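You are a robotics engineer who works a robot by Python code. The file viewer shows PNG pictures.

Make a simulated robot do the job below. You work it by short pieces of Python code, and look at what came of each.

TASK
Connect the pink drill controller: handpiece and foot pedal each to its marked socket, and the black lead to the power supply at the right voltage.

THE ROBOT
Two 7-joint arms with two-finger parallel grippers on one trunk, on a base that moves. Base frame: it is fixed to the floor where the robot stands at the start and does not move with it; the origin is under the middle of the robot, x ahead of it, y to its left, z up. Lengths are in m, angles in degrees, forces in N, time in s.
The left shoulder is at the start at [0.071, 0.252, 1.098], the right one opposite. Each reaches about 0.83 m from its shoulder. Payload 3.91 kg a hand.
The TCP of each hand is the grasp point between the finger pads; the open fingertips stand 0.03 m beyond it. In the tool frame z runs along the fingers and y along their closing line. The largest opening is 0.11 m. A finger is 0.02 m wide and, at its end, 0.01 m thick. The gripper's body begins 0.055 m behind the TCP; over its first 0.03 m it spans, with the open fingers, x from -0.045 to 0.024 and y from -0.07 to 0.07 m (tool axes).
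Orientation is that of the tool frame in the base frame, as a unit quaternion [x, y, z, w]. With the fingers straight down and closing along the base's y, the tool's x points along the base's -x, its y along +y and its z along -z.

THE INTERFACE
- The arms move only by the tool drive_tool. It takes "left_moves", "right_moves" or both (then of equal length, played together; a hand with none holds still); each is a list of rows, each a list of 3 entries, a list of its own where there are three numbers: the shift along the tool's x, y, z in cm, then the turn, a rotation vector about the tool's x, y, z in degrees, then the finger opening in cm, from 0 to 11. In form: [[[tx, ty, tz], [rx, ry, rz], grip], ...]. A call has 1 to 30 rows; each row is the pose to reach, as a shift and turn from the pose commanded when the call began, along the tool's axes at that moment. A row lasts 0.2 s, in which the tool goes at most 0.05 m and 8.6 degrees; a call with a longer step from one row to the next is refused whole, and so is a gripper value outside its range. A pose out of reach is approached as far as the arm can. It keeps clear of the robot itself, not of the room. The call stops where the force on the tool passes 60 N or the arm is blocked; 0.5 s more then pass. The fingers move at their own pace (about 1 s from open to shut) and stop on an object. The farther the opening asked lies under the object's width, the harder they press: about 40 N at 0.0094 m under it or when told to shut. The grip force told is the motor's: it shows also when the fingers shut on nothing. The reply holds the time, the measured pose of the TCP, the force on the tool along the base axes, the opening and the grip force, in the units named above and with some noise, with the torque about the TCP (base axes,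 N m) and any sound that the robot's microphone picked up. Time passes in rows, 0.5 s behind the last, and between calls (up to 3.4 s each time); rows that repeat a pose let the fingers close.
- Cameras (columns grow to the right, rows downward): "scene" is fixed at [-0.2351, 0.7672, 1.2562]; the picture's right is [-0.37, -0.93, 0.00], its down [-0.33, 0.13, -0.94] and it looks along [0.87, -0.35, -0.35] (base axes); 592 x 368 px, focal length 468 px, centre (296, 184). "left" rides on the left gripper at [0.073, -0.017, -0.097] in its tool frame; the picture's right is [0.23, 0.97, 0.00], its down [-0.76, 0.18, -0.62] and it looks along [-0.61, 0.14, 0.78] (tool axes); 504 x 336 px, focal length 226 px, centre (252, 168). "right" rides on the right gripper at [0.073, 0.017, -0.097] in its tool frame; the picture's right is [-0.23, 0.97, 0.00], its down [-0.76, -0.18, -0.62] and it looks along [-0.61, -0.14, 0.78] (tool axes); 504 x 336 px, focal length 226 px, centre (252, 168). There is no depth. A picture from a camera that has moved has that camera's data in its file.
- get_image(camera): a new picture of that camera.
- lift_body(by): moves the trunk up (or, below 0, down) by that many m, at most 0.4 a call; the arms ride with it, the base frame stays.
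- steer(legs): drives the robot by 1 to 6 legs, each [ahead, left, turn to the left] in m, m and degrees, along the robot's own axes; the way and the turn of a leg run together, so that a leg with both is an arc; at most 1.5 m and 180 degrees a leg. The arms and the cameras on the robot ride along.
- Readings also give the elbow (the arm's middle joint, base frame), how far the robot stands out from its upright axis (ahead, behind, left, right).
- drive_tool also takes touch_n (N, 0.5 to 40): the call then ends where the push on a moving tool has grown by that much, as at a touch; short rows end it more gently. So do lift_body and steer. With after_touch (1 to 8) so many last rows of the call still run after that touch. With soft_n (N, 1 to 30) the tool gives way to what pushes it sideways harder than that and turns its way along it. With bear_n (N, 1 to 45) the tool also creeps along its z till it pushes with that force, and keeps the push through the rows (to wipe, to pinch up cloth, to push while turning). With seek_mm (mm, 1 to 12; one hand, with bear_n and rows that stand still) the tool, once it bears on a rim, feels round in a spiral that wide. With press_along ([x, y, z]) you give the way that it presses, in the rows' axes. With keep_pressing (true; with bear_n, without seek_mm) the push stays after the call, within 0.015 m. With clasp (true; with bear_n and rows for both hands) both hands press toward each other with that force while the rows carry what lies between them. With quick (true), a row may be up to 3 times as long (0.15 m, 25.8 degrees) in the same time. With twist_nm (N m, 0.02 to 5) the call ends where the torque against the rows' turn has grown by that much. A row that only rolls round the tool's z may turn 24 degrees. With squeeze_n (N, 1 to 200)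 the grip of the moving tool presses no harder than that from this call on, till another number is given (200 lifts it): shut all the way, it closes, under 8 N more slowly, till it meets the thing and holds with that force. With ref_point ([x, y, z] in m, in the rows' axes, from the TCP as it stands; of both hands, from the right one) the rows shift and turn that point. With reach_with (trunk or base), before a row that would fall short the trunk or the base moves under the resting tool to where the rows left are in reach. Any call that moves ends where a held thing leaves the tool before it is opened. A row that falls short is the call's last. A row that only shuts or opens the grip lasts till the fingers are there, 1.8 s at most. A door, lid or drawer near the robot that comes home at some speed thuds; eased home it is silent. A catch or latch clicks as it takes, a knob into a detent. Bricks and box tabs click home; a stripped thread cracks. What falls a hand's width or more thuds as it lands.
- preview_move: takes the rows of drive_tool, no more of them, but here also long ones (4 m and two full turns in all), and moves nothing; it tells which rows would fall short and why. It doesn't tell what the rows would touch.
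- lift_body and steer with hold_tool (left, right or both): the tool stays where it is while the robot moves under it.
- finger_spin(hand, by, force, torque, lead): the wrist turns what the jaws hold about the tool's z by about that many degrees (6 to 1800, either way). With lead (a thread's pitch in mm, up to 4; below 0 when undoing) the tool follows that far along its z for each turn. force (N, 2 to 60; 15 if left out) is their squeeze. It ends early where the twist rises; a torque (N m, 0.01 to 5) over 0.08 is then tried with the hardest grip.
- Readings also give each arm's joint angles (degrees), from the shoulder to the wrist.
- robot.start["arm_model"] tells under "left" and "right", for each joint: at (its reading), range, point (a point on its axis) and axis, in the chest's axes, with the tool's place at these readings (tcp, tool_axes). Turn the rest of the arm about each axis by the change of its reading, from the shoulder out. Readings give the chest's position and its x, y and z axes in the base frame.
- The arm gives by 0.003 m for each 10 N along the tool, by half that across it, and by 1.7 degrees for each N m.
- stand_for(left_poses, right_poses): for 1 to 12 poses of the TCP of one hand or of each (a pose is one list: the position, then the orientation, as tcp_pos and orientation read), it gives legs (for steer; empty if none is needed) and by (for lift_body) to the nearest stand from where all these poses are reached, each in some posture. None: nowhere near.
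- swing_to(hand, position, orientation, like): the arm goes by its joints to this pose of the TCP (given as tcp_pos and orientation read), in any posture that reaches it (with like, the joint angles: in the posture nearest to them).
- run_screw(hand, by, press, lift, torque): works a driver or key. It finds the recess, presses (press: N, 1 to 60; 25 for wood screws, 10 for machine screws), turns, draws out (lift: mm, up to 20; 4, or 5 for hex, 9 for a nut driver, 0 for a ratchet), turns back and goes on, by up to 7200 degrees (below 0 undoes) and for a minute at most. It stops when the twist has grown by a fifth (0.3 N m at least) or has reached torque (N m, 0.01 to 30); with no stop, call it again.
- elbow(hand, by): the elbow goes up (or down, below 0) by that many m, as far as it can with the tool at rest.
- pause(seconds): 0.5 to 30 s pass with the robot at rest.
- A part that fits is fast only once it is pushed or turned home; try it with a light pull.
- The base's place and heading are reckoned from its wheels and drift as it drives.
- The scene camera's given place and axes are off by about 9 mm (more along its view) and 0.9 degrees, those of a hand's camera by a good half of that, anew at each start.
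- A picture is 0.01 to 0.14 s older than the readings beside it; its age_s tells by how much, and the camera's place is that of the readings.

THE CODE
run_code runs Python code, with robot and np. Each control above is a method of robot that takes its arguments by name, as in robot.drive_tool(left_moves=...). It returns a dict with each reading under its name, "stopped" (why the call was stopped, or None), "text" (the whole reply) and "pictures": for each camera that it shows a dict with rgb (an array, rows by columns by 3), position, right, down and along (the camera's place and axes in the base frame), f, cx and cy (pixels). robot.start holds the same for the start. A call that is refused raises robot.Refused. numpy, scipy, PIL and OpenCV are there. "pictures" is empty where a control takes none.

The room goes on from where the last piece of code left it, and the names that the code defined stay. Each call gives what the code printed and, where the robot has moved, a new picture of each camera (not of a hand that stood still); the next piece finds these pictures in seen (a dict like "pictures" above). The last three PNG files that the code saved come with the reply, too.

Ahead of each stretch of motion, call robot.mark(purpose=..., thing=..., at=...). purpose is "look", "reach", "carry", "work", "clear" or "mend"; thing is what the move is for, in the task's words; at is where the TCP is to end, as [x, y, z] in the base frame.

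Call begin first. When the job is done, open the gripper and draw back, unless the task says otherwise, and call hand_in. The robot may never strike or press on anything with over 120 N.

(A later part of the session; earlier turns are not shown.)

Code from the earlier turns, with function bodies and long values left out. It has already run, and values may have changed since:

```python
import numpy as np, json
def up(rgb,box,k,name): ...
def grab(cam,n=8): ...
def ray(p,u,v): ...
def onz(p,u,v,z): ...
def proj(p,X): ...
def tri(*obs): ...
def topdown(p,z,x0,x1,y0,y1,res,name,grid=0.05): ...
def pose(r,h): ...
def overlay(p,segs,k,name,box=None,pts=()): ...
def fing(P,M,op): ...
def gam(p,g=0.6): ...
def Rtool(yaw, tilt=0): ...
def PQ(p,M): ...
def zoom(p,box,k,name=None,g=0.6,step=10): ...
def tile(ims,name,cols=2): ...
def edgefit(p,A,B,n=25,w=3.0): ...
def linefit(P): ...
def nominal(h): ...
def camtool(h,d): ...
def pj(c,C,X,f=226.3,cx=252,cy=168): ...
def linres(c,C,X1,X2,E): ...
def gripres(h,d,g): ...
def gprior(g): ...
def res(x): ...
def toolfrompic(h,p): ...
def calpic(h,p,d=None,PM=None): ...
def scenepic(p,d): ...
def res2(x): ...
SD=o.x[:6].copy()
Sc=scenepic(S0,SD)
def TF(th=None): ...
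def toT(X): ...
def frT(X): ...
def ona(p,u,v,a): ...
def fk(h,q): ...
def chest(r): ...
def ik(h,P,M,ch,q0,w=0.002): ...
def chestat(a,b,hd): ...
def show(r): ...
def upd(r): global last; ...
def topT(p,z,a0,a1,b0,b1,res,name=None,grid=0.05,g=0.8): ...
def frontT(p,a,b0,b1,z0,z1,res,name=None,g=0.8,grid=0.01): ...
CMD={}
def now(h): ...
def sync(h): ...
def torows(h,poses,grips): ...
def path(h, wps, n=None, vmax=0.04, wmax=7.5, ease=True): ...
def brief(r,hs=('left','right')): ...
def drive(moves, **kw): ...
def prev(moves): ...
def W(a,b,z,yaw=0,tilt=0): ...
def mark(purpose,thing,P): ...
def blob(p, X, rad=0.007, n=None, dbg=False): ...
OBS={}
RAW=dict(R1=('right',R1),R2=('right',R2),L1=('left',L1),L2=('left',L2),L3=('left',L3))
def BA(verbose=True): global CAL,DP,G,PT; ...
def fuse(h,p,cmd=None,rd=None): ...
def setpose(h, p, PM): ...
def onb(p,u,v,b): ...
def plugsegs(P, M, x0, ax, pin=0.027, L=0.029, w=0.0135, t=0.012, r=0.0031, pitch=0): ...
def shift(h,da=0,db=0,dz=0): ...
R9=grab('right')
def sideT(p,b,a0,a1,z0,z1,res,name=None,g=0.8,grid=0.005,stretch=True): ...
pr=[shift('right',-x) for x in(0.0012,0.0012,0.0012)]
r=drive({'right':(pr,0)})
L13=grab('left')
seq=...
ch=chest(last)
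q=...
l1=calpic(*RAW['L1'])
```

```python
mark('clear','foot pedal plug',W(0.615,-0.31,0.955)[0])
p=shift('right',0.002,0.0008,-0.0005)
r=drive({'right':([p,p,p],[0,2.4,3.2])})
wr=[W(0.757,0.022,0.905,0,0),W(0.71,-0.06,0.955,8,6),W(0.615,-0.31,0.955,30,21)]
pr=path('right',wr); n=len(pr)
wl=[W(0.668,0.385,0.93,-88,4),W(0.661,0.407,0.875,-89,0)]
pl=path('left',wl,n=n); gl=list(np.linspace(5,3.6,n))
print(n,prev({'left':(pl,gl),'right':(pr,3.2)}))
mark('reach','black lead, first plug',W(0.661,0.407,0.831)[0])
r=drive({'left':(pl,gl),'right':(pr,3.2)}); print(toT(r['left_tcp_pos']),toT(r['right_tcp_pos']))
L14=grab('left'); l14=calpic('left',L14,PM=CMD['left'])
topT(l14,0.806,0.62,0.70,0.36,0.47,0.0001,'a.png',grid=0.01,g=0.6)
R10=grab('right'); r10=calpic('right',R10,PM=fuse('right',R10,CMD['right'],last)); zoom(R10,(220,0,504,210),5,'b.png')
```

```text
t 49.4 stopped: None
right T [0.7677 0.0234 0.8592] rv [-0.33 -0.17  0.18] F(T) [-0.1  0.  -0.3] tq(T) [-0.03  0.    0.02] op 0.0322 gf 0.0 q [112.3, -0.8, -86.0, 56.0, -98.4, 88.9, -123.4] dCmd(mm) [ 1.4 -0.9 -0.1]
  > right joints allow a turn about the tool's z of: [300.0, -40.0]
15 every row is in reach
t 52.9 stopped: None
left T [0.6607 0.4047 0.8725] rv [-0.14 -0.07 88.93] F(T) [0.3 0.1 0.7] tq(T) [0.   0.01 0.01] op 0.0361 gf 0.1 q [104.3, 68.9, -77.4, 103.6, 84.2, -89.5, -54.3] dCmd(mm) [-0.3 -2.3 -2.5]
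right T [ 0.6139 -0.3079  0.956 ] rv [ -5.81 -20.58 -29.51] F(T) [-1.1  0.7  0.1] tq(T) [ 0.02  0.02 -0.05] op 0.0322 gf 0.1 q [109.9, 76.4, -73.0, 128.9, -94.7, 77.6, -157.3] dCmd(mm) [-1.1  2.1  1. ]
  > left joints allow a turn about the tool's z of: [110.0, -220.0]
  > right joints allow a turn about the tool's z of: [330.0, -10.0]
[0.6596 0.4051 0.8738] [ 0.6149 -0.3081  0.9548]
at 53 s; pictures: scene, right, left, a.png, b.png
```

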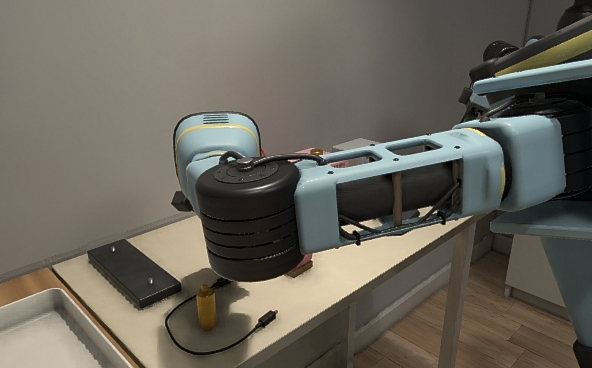

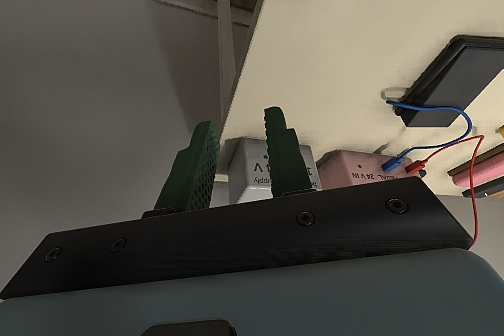

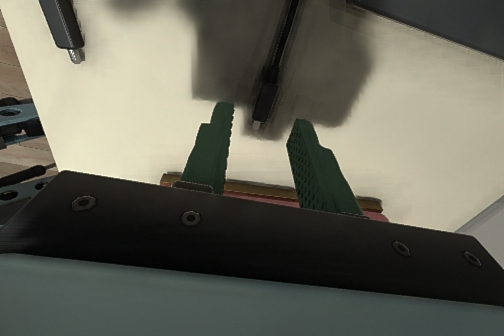

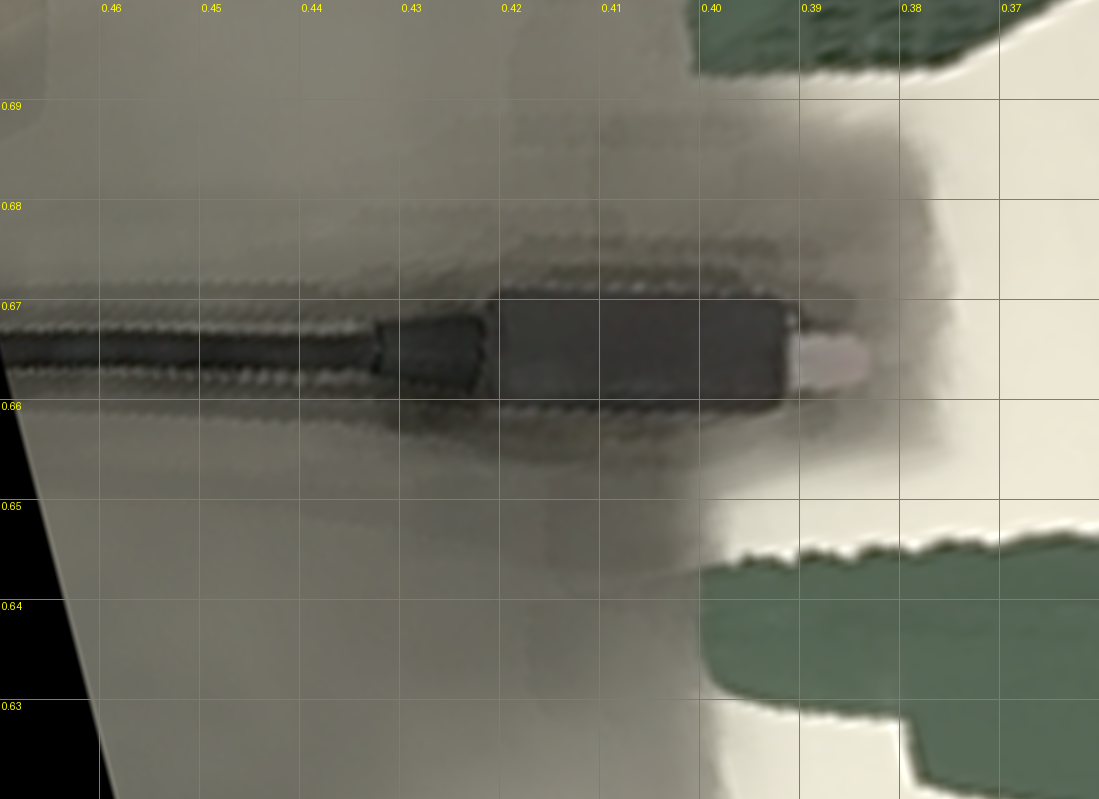

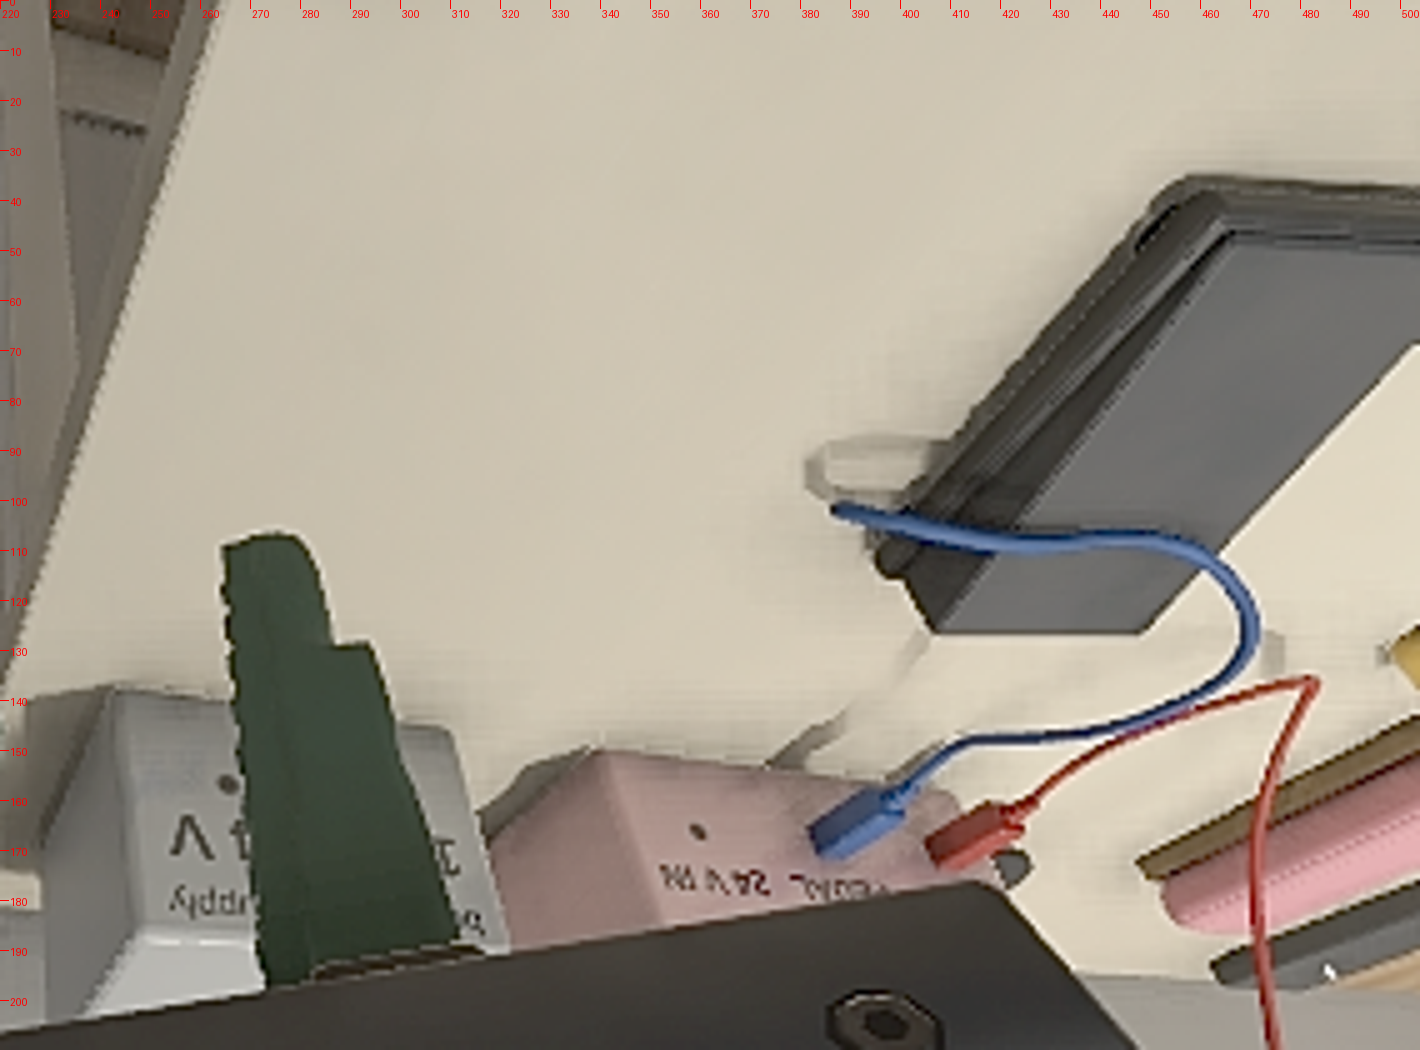

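```python
zs=list(np.linspace(0.870,0.836,8))+list(np.arange(0.835,0.8265,-0.001))
pl=[W(0.661+0.003*min(1,(i+1)/4),0.407+0.0025*min(1,(i+1)/4),z,-89-1.7*min(1,(i+1)/4)) for i,z in enumerate(zs)]
r=drive({'left':(pl,3.6)},touch_n=2.5)
print(toT(r['left_tcp_pos']))
L15=grab('left'); l15=calpic('left',L15,PM=W(0.664,0.4095,0.8302,-90.7))
overlay(gam(l15),plugsegs(l15['P'],l15['M'],-0.0155,0.025,pin=0.0095,w=0.011,t=0.010,r=0.00275),8,'b.png',(210,70,320,190))
```

```text
t 56.7 stopped: stopped in row 17 (left hand): the force on the tool changed by as much as was asked; the commanded pose now lies on the row's line, as far along as the tool got
left T [0.662  0.4068 0.8317] rv [-0.05  0.02 90.71] F(T) [-0.2  1.2  0.2] tq(T) [ 0.01 -0.   -0.02] op 0.0361 gf 0.1 q [99.7, 67.9, -78.7, 101.4, 81.3, -84.4, -57.0] dCmd(mm) [0. 0. 0.]
  > left joints allow a turn about the tool's z of: [110.0, -230.0]
  > stopped in row 17 (left hand): the force on the tool changed by as much as was asked; the commanded pose now lies on the row's line, as far along as the tool got
[0.6634 0.4061 0.83  ]
at 57 s; pictures: scene, left, b.png
```

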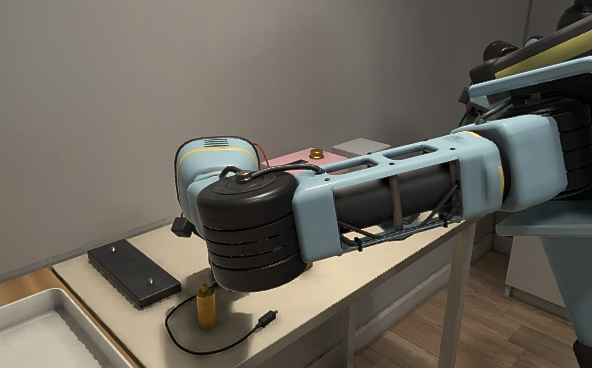

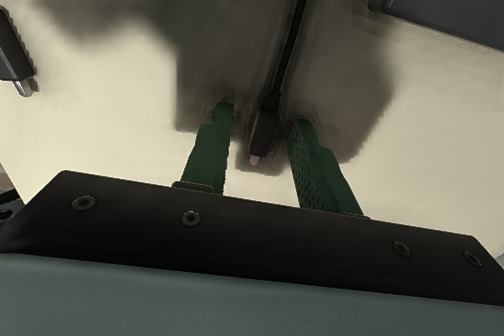

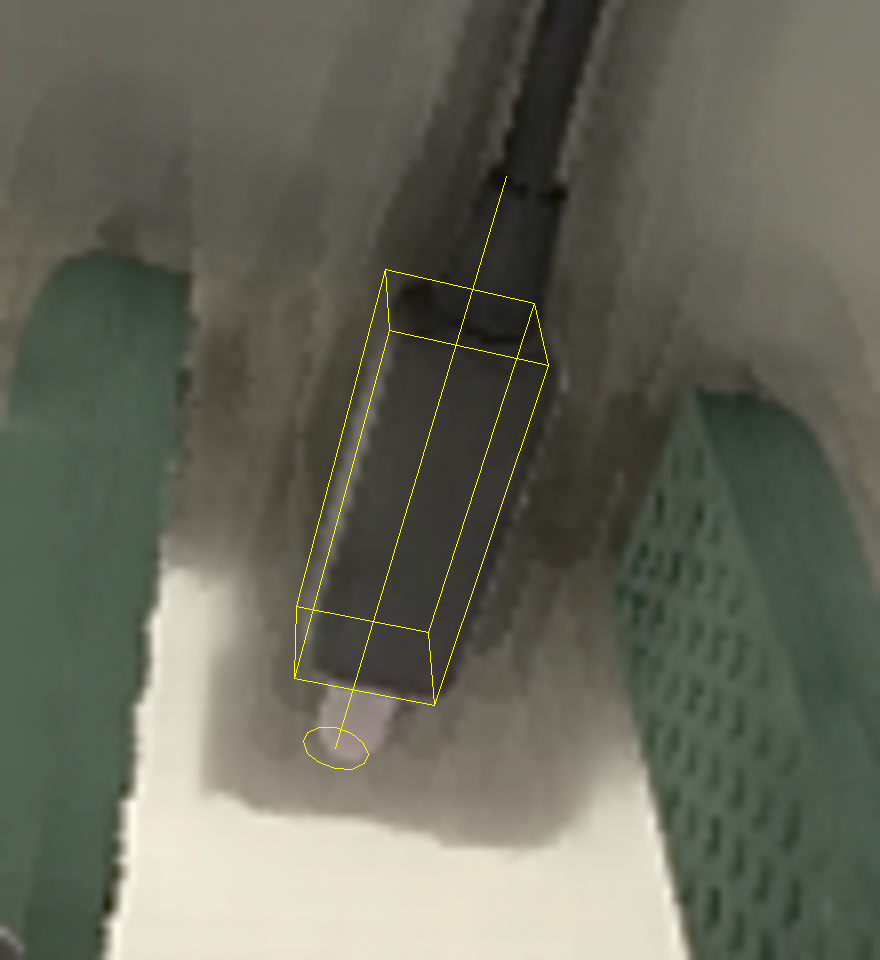

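```python
CMD['left']=W(0.6627,0.4065,0.8303,-90.7)
P,M=W(0.6639,0.4065,0.831,-90.7)
r=drive({'left':([(P,M)]*3,[2.0,0,0])},squeeze_n=45)
L16=grab('left'); l16=calpic('left',L16,PM=CMD['left'])
overlay(gam(l16),plugsegs(l16['P'],l16['M'],-0.0155,0.025,pin=0.0095,w=0.011,t=0.010,r=0.00275),8,'b.png',(210,70,320,190))
assert 0.008<r['left_opening']<0.015
wl=[W(0.664,0.418,0.885,-90,0),W(0.655,0.452,0.955,-88,2),W(0.615,0.47,1.02,-84,5)]
pl=path('left',wl,vmax=0.025); print(len(pl),prev({'left':(pl,0)}))
mark('carry','black lead, up over the bottle',wl[-1][0])
r=drive({'left':(pl,0)})
L17=grab('left'); zoom(L17,(100,0,420,210),4,'a.png',g=0.7)
```

```text
t 57.6 stopped: None
left T [0.6624 0.4078 0.8295] rv [-0.11  0.06 90.67] F(T) [ 0.5 -0.3 -0.6] tq(T) [ 0.04  0.03 -0.01] op 0.0111 gf 40.5 q [99.7, 67.8, -78.7, 101.2, 81.3, -84.4, -57.2] dCmd(mm) [-1.5  1.3 -1.5]
  > left joints allow a turn about the tool's z of: [110.0, -230.0]
12 every row is in reach
t 60.5 stopped: None
left T [0.6163 0.4711 1.0166] rv [ 3.43 -3.93 84.19] F(T) [-0.9 -0.1 -0.4] tq(T) [-0.03  0.03  0.02] op 0.011 gf 39.7 q [113.0, 79.0, -64.1, 102.3, 97.2, -106.8, -59.0] dCmd(mm) [ 1.3  1.1 -3.4]
  > left joints allow a turn about the tool's z of: [110.0, -230.0]
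at 60 s; pictures: scene, left, b.png, a.png
```

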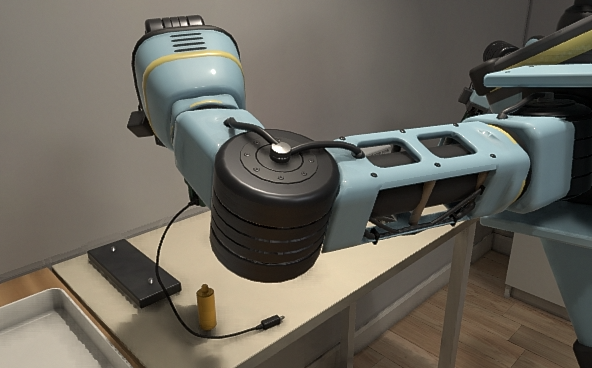

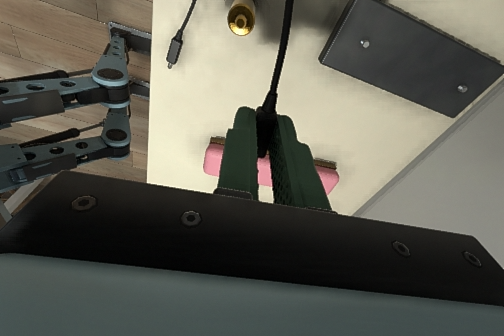

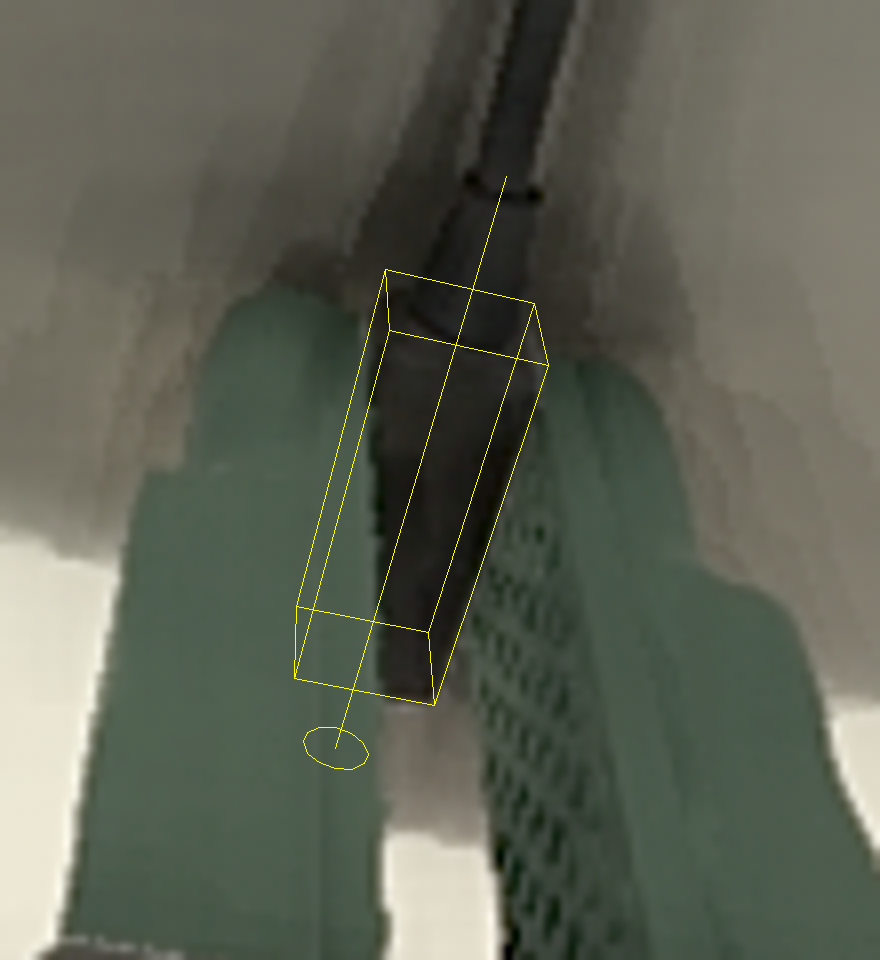

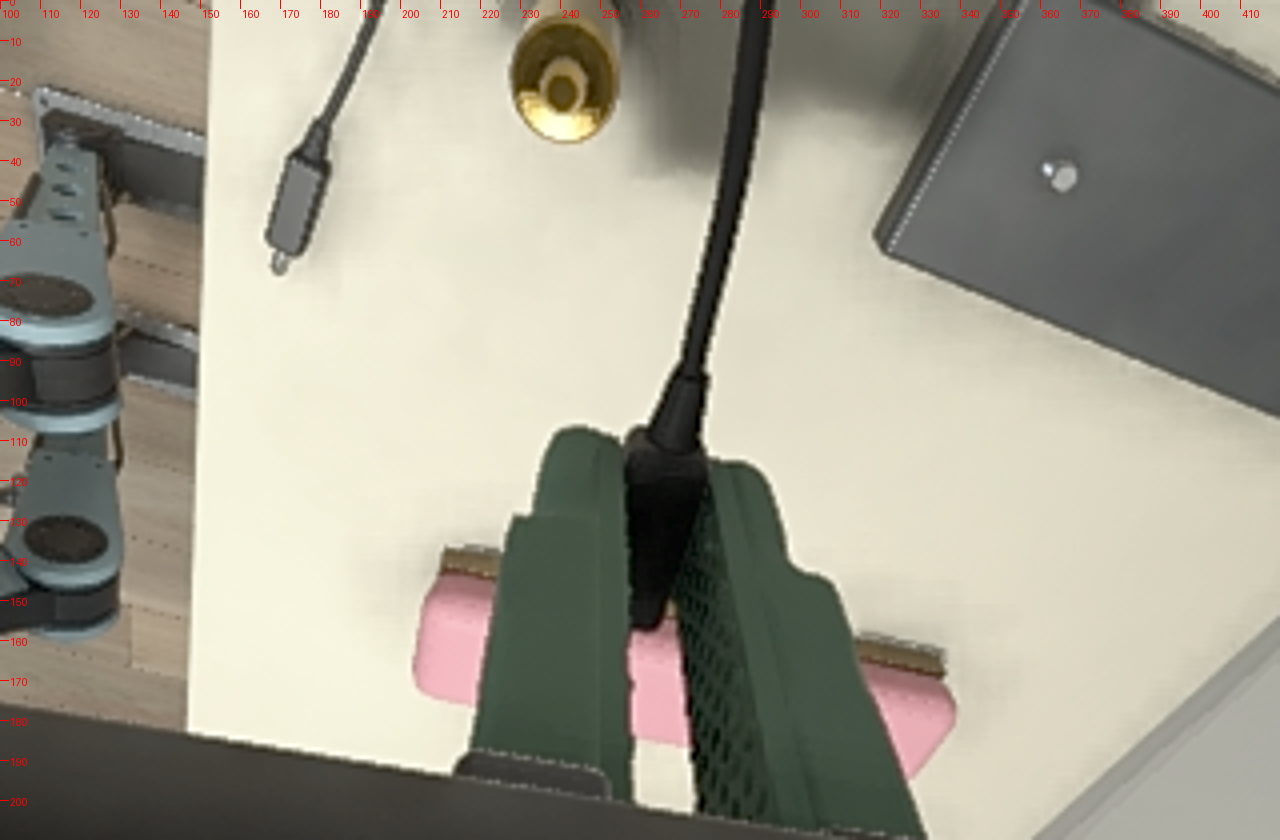

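```python
l17=calpic('left',L17); print(toT(onz(l17,174,50,0.806)),toT(onz(l17,169.5,67,0.806)),toT(onz(l17,195,0,0.806)),toT(onz(l17,240.7,22.5,0.868)))
wl=[W(0.56,0.455,1.07,-80,17),W(0.528,0.42,1.14,-72,33),W(0.53,0.385,1.235,-62,50)]
pl=path('left',wl,vmax=0.022,wmax=5); print(len(pl),prev({'left':(pl,0)}))
q=np.array(last['left_joint angles'])
for w in wl:
    q,e=ik('left',*w,ch,q); print(q.round(0),round(e,2),toT(ch[0]+ch[1]@fk('left',q)[2][3]).round(2))
rest=[W(0.56,0.25,1.24,-55,52),W(0.60,0.1,1.24,-48,52),W(0.66,-0.1,1.23,-40,52),W(0.69,-0.17,1.2,-38,50),W(0.69,-0.17,1.15,-36,46),W(0.66,-0.12,1.05,-20,30),W(0.69,-0.06,0.93,-8,12),W(0.745,-0.033,0.865,0,0)]
print(prev({'left':(pl+rest,0)}))
```

```text
[0.5221 0.4268 0.806 ] [0.5187 0.4044 0.806 ] [0.5382 0.4845 0.806 ] [0.5898 0.4929 0.868 ]
16 every row is in reach
[ 117.   88.  -60.  108.  114. -106.  -52.] 0.0 [0.29 0.59 1.11]
[ 122.   93.  -55.  111.  130. -101.  -39.] 0.0 [0.26 0.59 1.12]
[129.  89. -48. 109. 136. -92. -21.] 0.0 [0.27 0.59 1.12]
every row is in reach
at 60 s; pictures: scene
```

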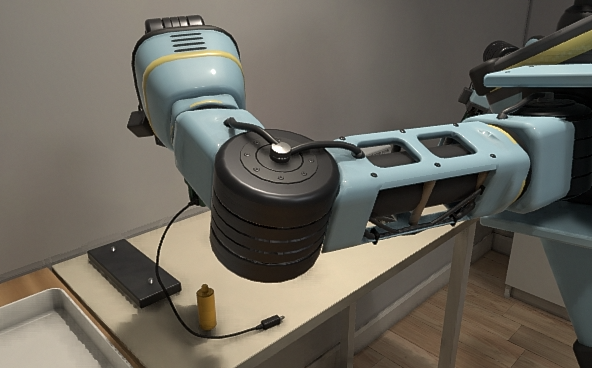

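```python
mark('carry','black lead, up over the bottle',wl[-1][0])
r=drive({'left':(pl,0)})
S18=grab('scene',2); zoom(S18,(100,60,400,368),4,'a.png',g=0.8,step=20)
```

```text
t 64.1 stopped: None
left T [0.5311 0.386  1.2342] rv [ 27.06 -45.06  57.71] F(T) [-0.5 -0.2 -1. ] tq(T) [0.02 0.02 0.02] op 0.011 gf 39.9 q [122.8, 89.2, -43.0, 108.5, 135.7, -91.3, -21.9] dCmd(mm) [ 1.1  1.  -0.8]
  > left joints allow a turn about the tool's z of: [150.0, -190.0]
at 65 s; pictures: scene, left, a.png
```

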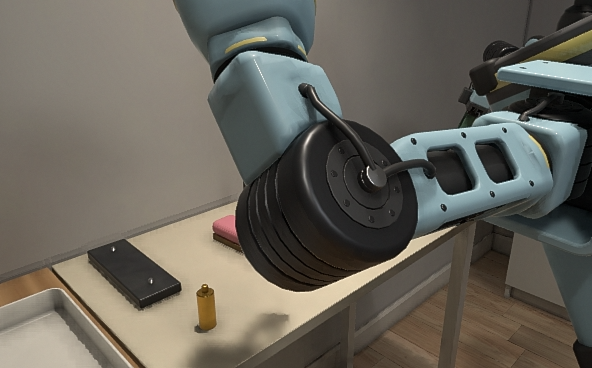

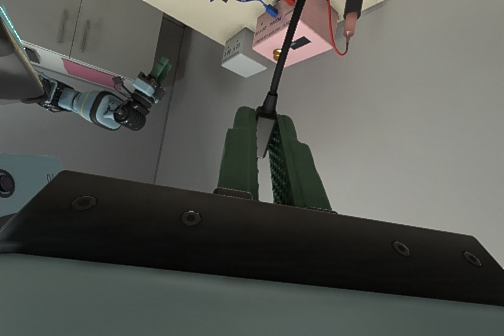

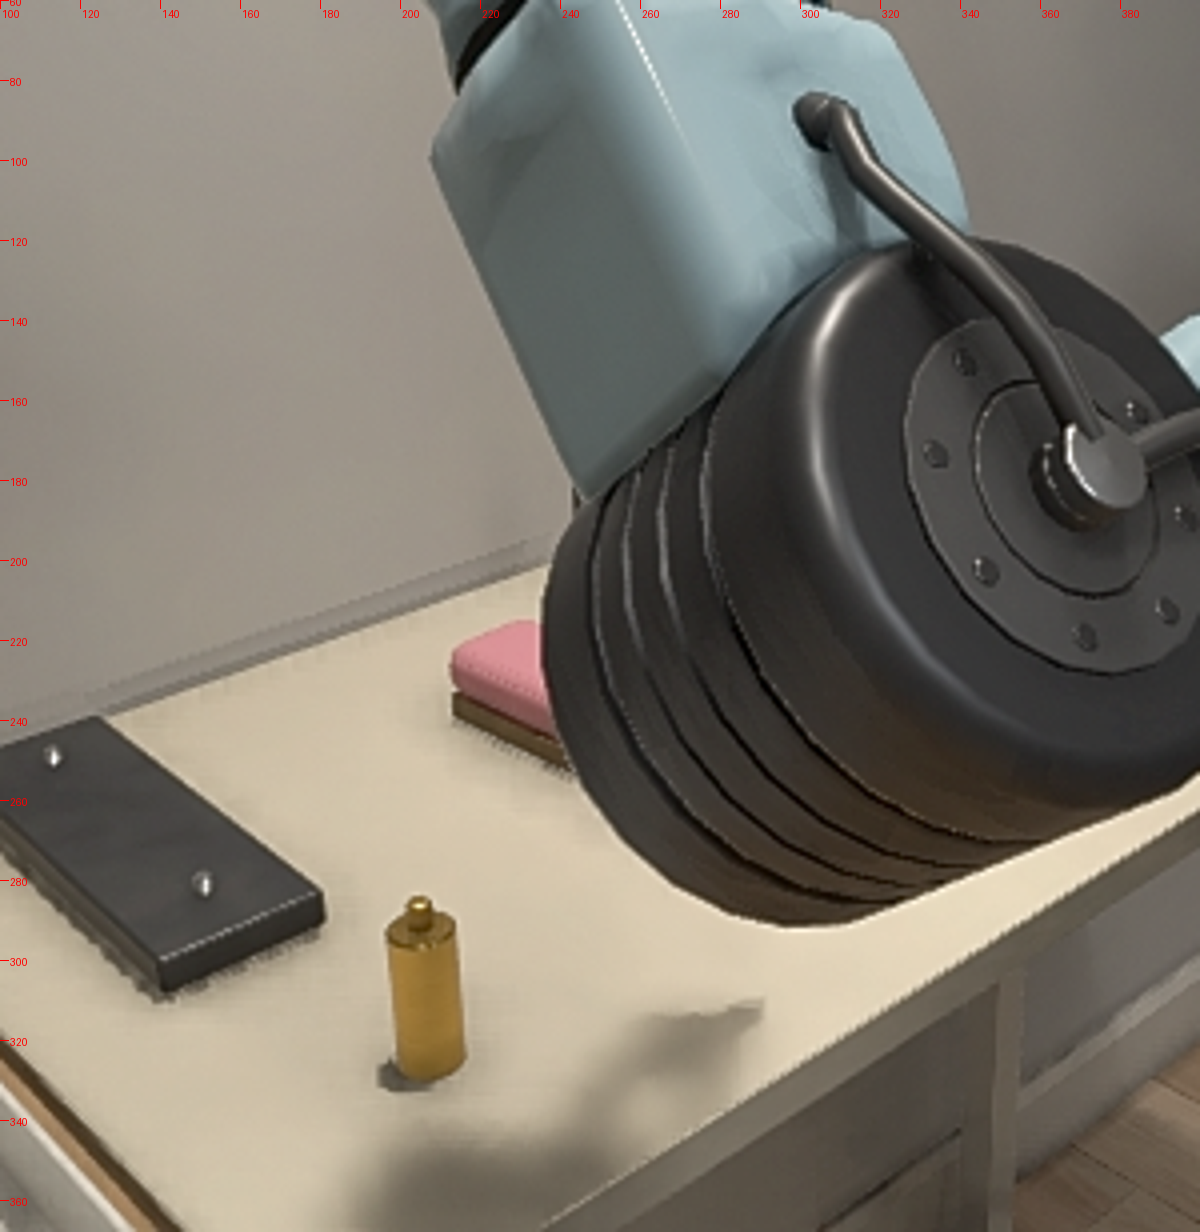

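```python
wl=[W(0.548,0.22,1.245,-56,52),W(0.575,0.0,1.245,-48,52),W(0.615,-0.125,1.24,-42,52),W(0.67,-0.18,1.22,-38,50)]
pl=path('left',wl,n=26); print(len(pl),prev({'left':(pl,0)}))
t=prev({'left':(pl,0)}); assert 'every row' in t
mark('carry','black lead to the controller and supply',wl[-1][0])
r=drive({'left':(pl,0)})
R11=grab('right',3); r11=dict(r10); r11['rgb']=R11['rgb']; zoom(R11,(220,0,504,210),5,'b.png')
S19=scenepic(grab('scene',3),SD); zoom(S19,(300,0,500,250),5,'a.png',g=0.8,step=20)
```

```text
26 every row is in reach
t 73.7 stopped: None
left T [ 0.6703 -0.1783  1.2187] rv [ 16.88 -48.12  35.57] F(T) [0.4 0.4 0.7] tq(T) [-0.02  0.02  0.  ] op 0.011 gf 39.8 q [145.1, -3.1, -76.1, 82.1, 74.5, -73.9, 54.5] dCmd(mm) [ 0.3  1.7 -1.3]
  > left joints allow a turn about the tool's z of: [220.0, -120.0]
at 75 s; pictures: scene, left, b.png, a.png
```

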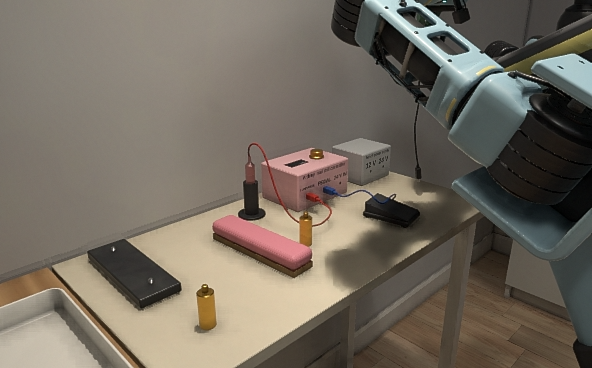

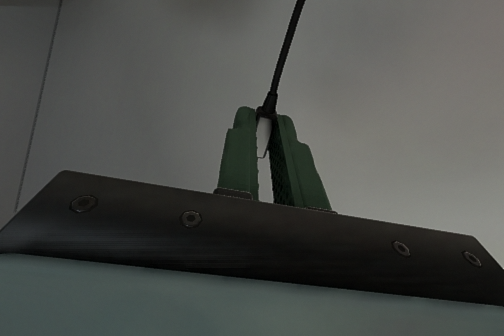

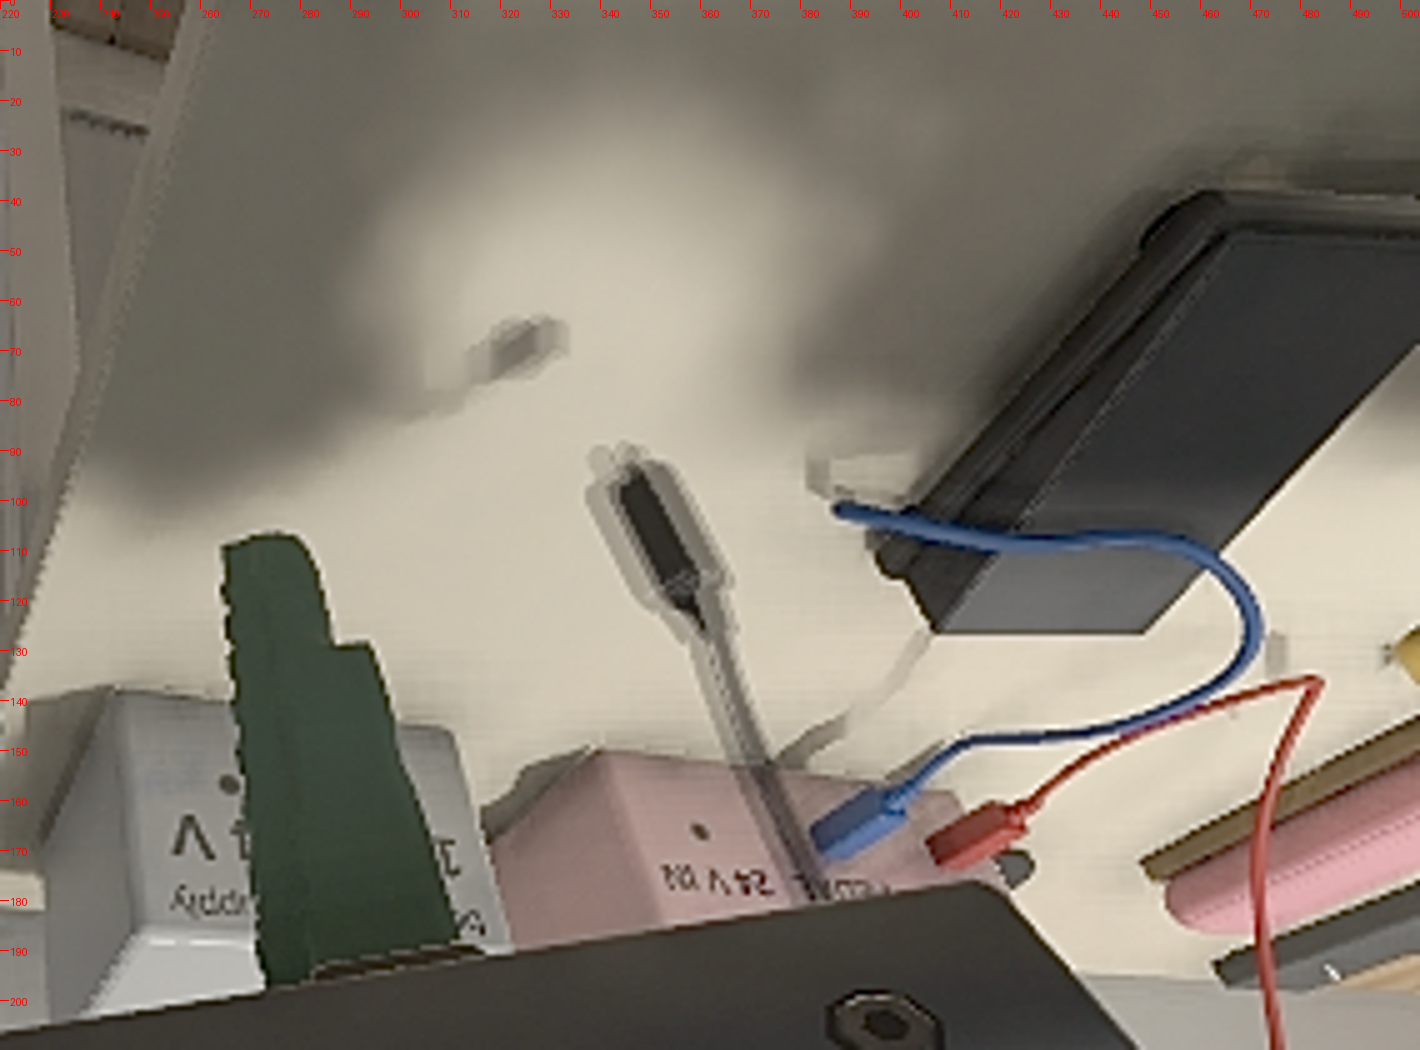

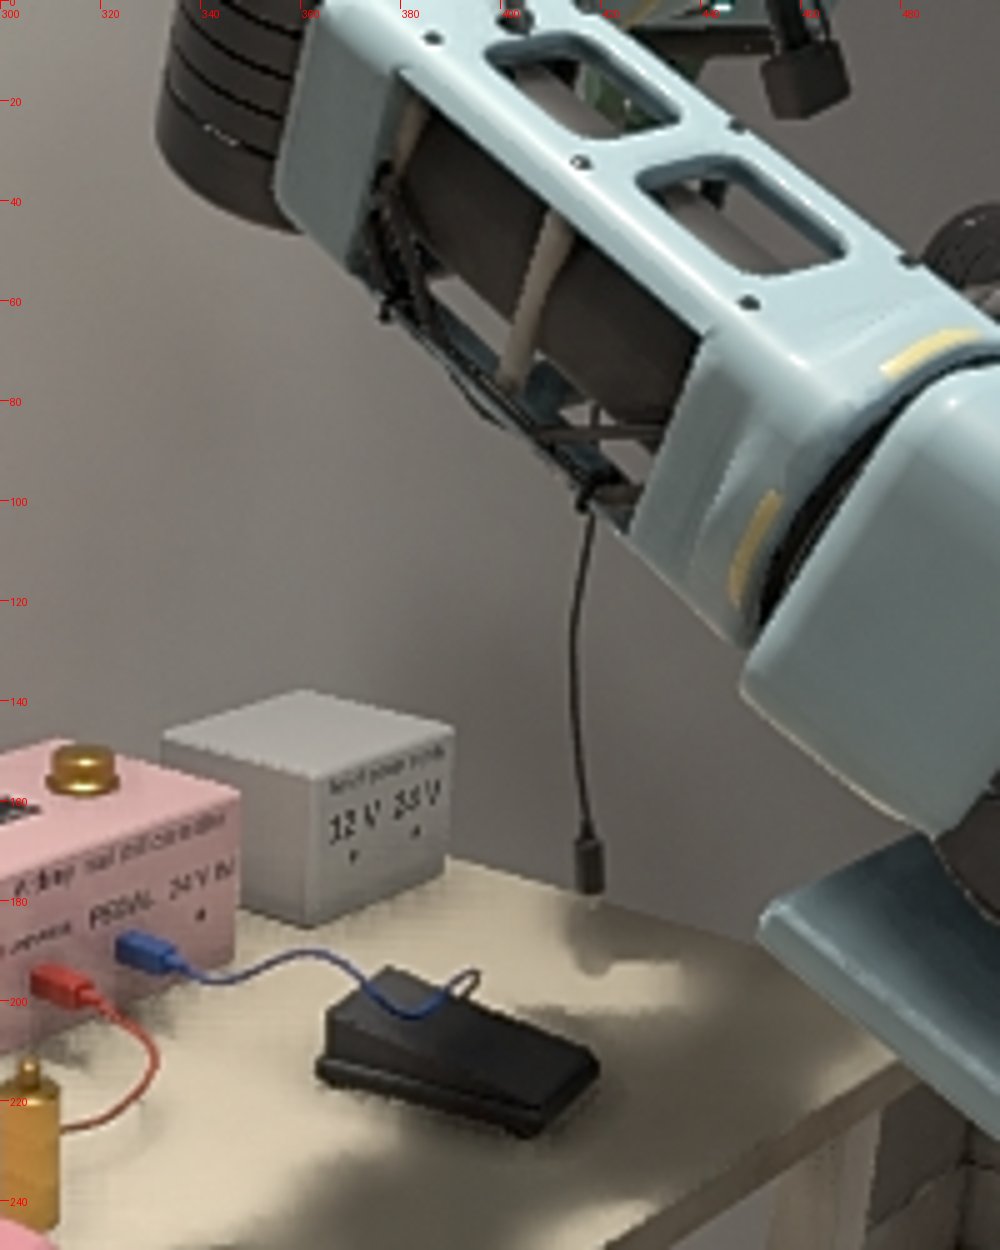

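```python
X,e=tri((r11,343,90.5),(S19,418.6,181.5)); print(toT(X),e)
X,e=tri((r11,357,118),(S19,417.8,168)); print(toT(X),e)
print(toT(CMD['left'][0]))
print(blob(r10,PT['k3'],0.007)); 
# blue arch
for a_,b_ in[((387,102),(395.5,194.5)),((470,125),(381,203))]: print(toT(tri((r11,*a_),(S19,*b_))[0]))
```

```text
[ 0.6453 -0.1775  0.837 ] [np.float64(0.002334249666987826), np.float64(0.0023342496669879306)]
[ 0.6476 -0.1711  0.8732] [np.float64(0.0024589853581412652), np.float64(0.0024589853581415285)]
[ 0.67 -0.18  1.22]
(array([359.6629, 166.387 ]), array([ 0.7827, -0.0345,  0.8341]), np.float64(0.006341847772276798))
[ 0.6565 -0.0964  0.8224]
[0.6327 0.0067 0.848 ]
at 75 s; pictures: none, as the robot has not moved
```

```python
wl=[W(0.712,-0.192,1.192,-36,48),W(0.692,-0.18,1.135,-32,42),W(0.668,-0.145,1.06,-24,32),W(0.675,-0.10,0.995,-15,22)]
pl=path('left',wl,n=20); t=prev({'left':(pl,0)}); print(t); assert 'every row' in t
mark('carry','black lead to the 24 V IN socket',wl[-1][0])
r=drive({'left':(pl,0)})
R12=grab('right',3); r12=dict(r10); r12['rgb']=R12['rgb']; zoom(R12,(220,0,504,210),5,'b.png')
topT(r12,0.805,0.55,0.8,-0.28,0.0,0.00025,'a.png',grid=0.02)
```

```text
every row is in reach
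t 79.4 stopped: None
left T [ 0.6748 -0.1002  0.9938] rv [  2.92 -21.98  14.82] F(T) [-0.2 -0.5 -0.7] tq(T) [ 0.01  0.02 -0.02] op 0.011 gf 40.2 q [130.0, 0.5, -89.6, 89.1, 79.0, -84.6, 74.9] dCmd(mm) [-0.2 -0.2 -1.2]
  > left joints allow a turn about the tool's z of: [240.0, -100.0]
at 79 s; pictures: scene, left, b.png, a.png
```

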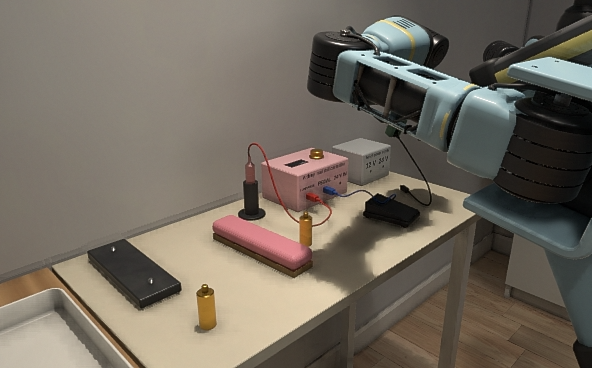

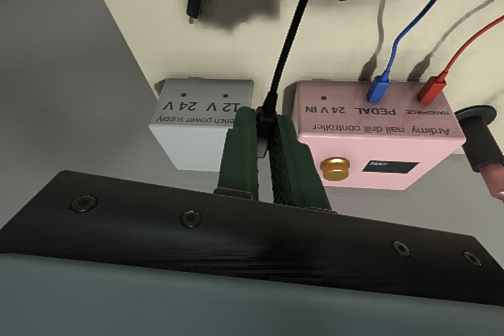

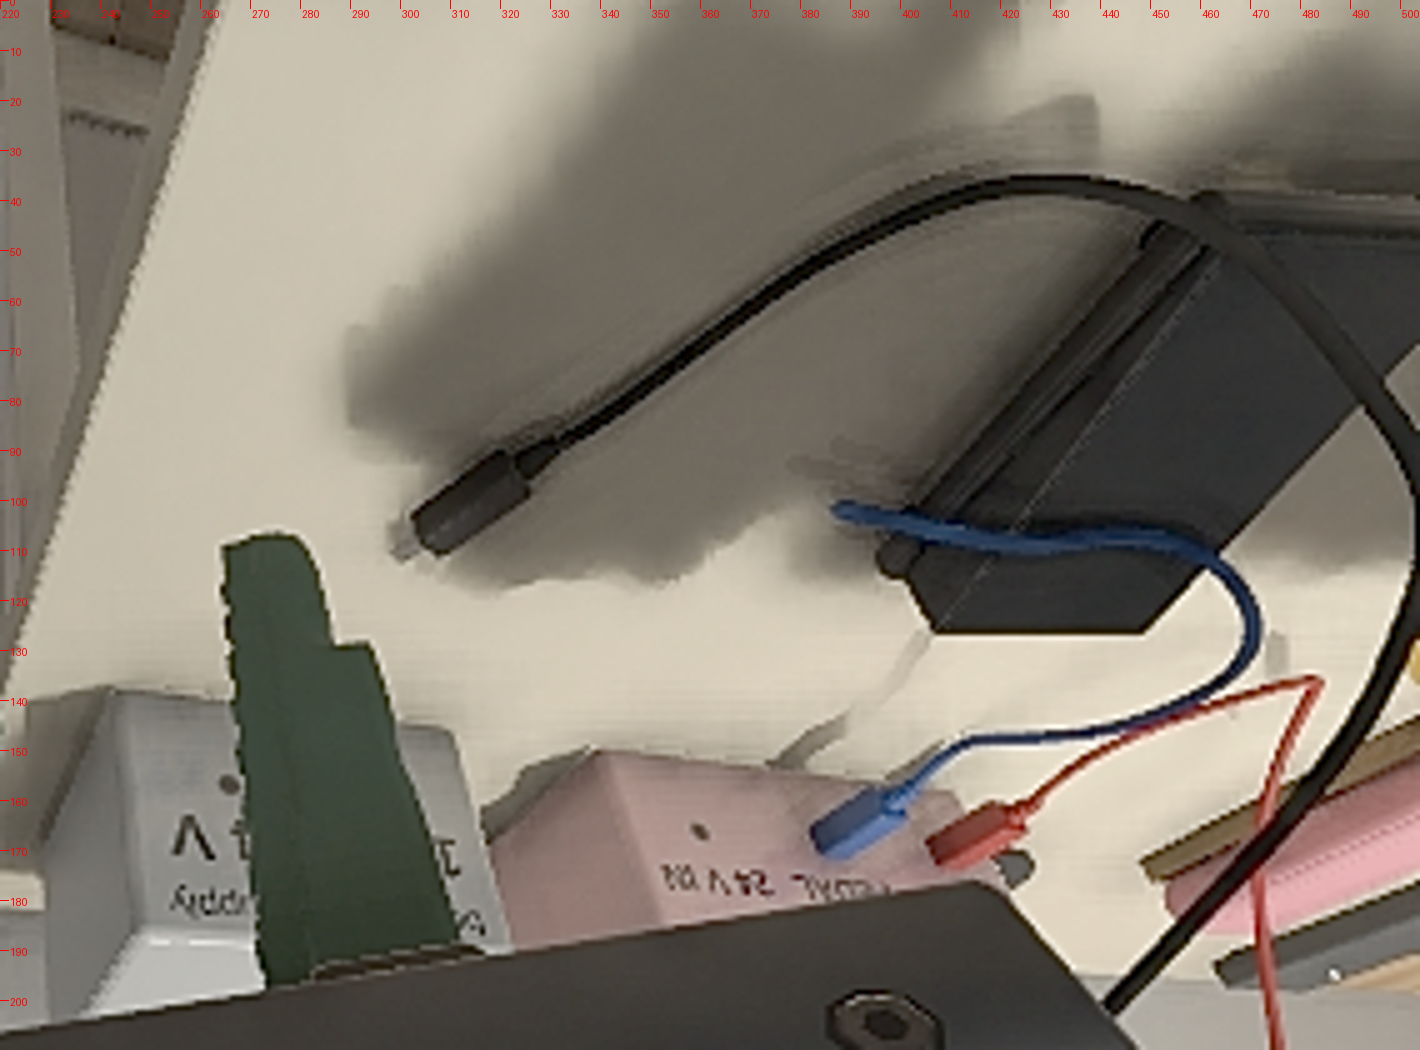

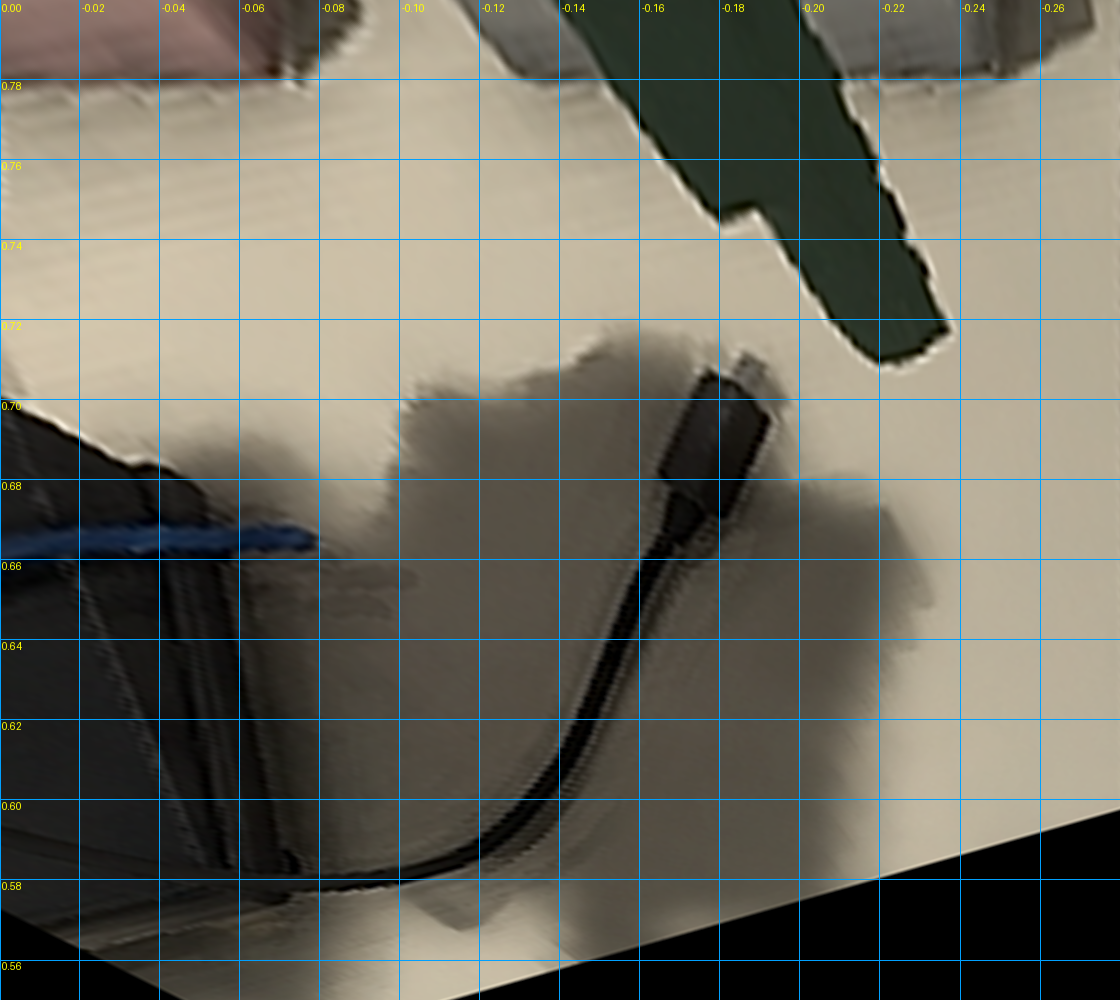

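```python
L20=grab('left'); RAW['L20']=('left',setpose('left',L20,fuse('left',L20,CMD['left'],last))); c20=calpic(*RAW['L20'])
RAW['R10']=('right',setpose('right',R10,(r10['P'],r10['M'])))
for k in('k3','v12','v24'):
    uv,X,d=blob(c20,PT[k],0.007); OBS[k,'L20']=uv; print(k,uv,X,d)
OBS['k3','R10']=blob(r10,PT['k3'],0.007)[0]
BA()
frontT(c20,0.7827,-0.26,0.13,0.79,0.91,0.00025,'a.png')
wl=[W(0.715,-0.055,0.92,-6,9),W(0.746,-0.035,0.868,0,1),W(0.753,-0.0337,0.8597,0,0)]
pl=path('left',wl,vmax=0.02); t=prev({'left':(pl,0)}); print(len(pl),t); assert 'every row' in t
mark('carry','black lead to the 24 V IN socket',wl[-1][0])
r=drive({'left':(pl,0)}); print(toT(r['left_tcp_pos']))
R13=grab('right',12); r13=dict(calpic(*RAW['R10'])); r13['rgb']=R13['rgb']; zoom(R13,(330,130,410,190),14,'b.png')
L21=grab('left'); l21=calpic('left',L21,PM=fuse('left',L21,CMD['left'],last)); 
overlay(gam(l21),plugsegs(l21['P'],l21['M'],-0.0155,0.0255,pin=0.0095,w=0.011,t=0.010,r=0.00275)+plugsegs(*W(0.7662,0.0244,0.859),-0.0165,0.025,pin=0.0)[:12],6,'c.png',(160,80,420,220),[PT['k3'],PT['v12']])
```

```text
k3 [323.8854  98.0563] [ 0.7827 -0.0343  0.8351] 0.0065639780589753895
v12 [225.6296  95.8675] [ 0.7832 -0.1578  0.8351] 0.006378990378621935
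v24 [183.5798  94.9444] [ 0.7834 -0.2134  0.8352] 0.006506130412085958
cost 26.470505833090233 {'left': array([-10.463 ,  -4.4057,   4.2679,  -0.3346,   0.061 ,  -0.3018]), 'right': array([-4.6318,  5.1344,  0.3277, -0.0178, -0.7982, -0.3967])}
R1 [ 0.4 -0.5  0.2] [-0.02 -0.07 -0.02]
R2 [-0.2  0.2 -0.1] [-0.    0.03  0.01]
L1 [-0.  -0.1  0.1] [-0.01 -0.01 -0.01]
L2 [0.  0.1 0.1] [-0.01 -0.    0.02]
L3 [0.6 0.5 0.1] [ 0.03 -0.02 -0.  ]
L6 [-0.4 -0.3 -0.1] [-0.01  0.   -0.01]
L20 [-0.3  0.  -0.2] [-0.02  0.02  0.01]
R10 [-0.1 -0.  -0.1] [-0.01  0.    0.  ]
k1 [0.7826 0.0822 0.8336] [0.5 0.4 0.8]
k2 [0.7827 0.0242 0.8338] [0.8 0.4 1. ]
k3 [ 0.7833 -0.0338  0.8335] [0.6 0.4 0.8]
rbase [0.692  0.0833 0.805 ] [0.7 0.8 1.1]
rtip [0.696  0.0542 0.8024] [0.5 0.5 1. ]
v12 [ 0.7833 -0.1579  0.8343] [1.1 0.6 1.4]
v24 [ 0.7836 -0.2137  0.8343] [1.3 0.5 1.5]
{('rtip', 'R1'): (-1.9, 0.4)}
12 every row is in reach
t 82.2 stopped: None
left T [ 0.7536 -0.0313  0.8591] rv [-0.14 -0.38  0.11] F(T) [-0.   0.2  0.1] tq(T) [ 0.03 -0.   -0.04] op 0.011 gf 39.9 q [116.3, -0.6, -93.8, 59.5, 88.5, -84.8, 60.7] dCmd(mm) [ 0.6  2.4 -0.6]
  > left joints allow a turn about the tool's z of: [230.0, -110.0]
[ 0.7534 -0.0318  0.8574]
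at 82 s; pictures: scene, left, a.png, b.png, c.png
```

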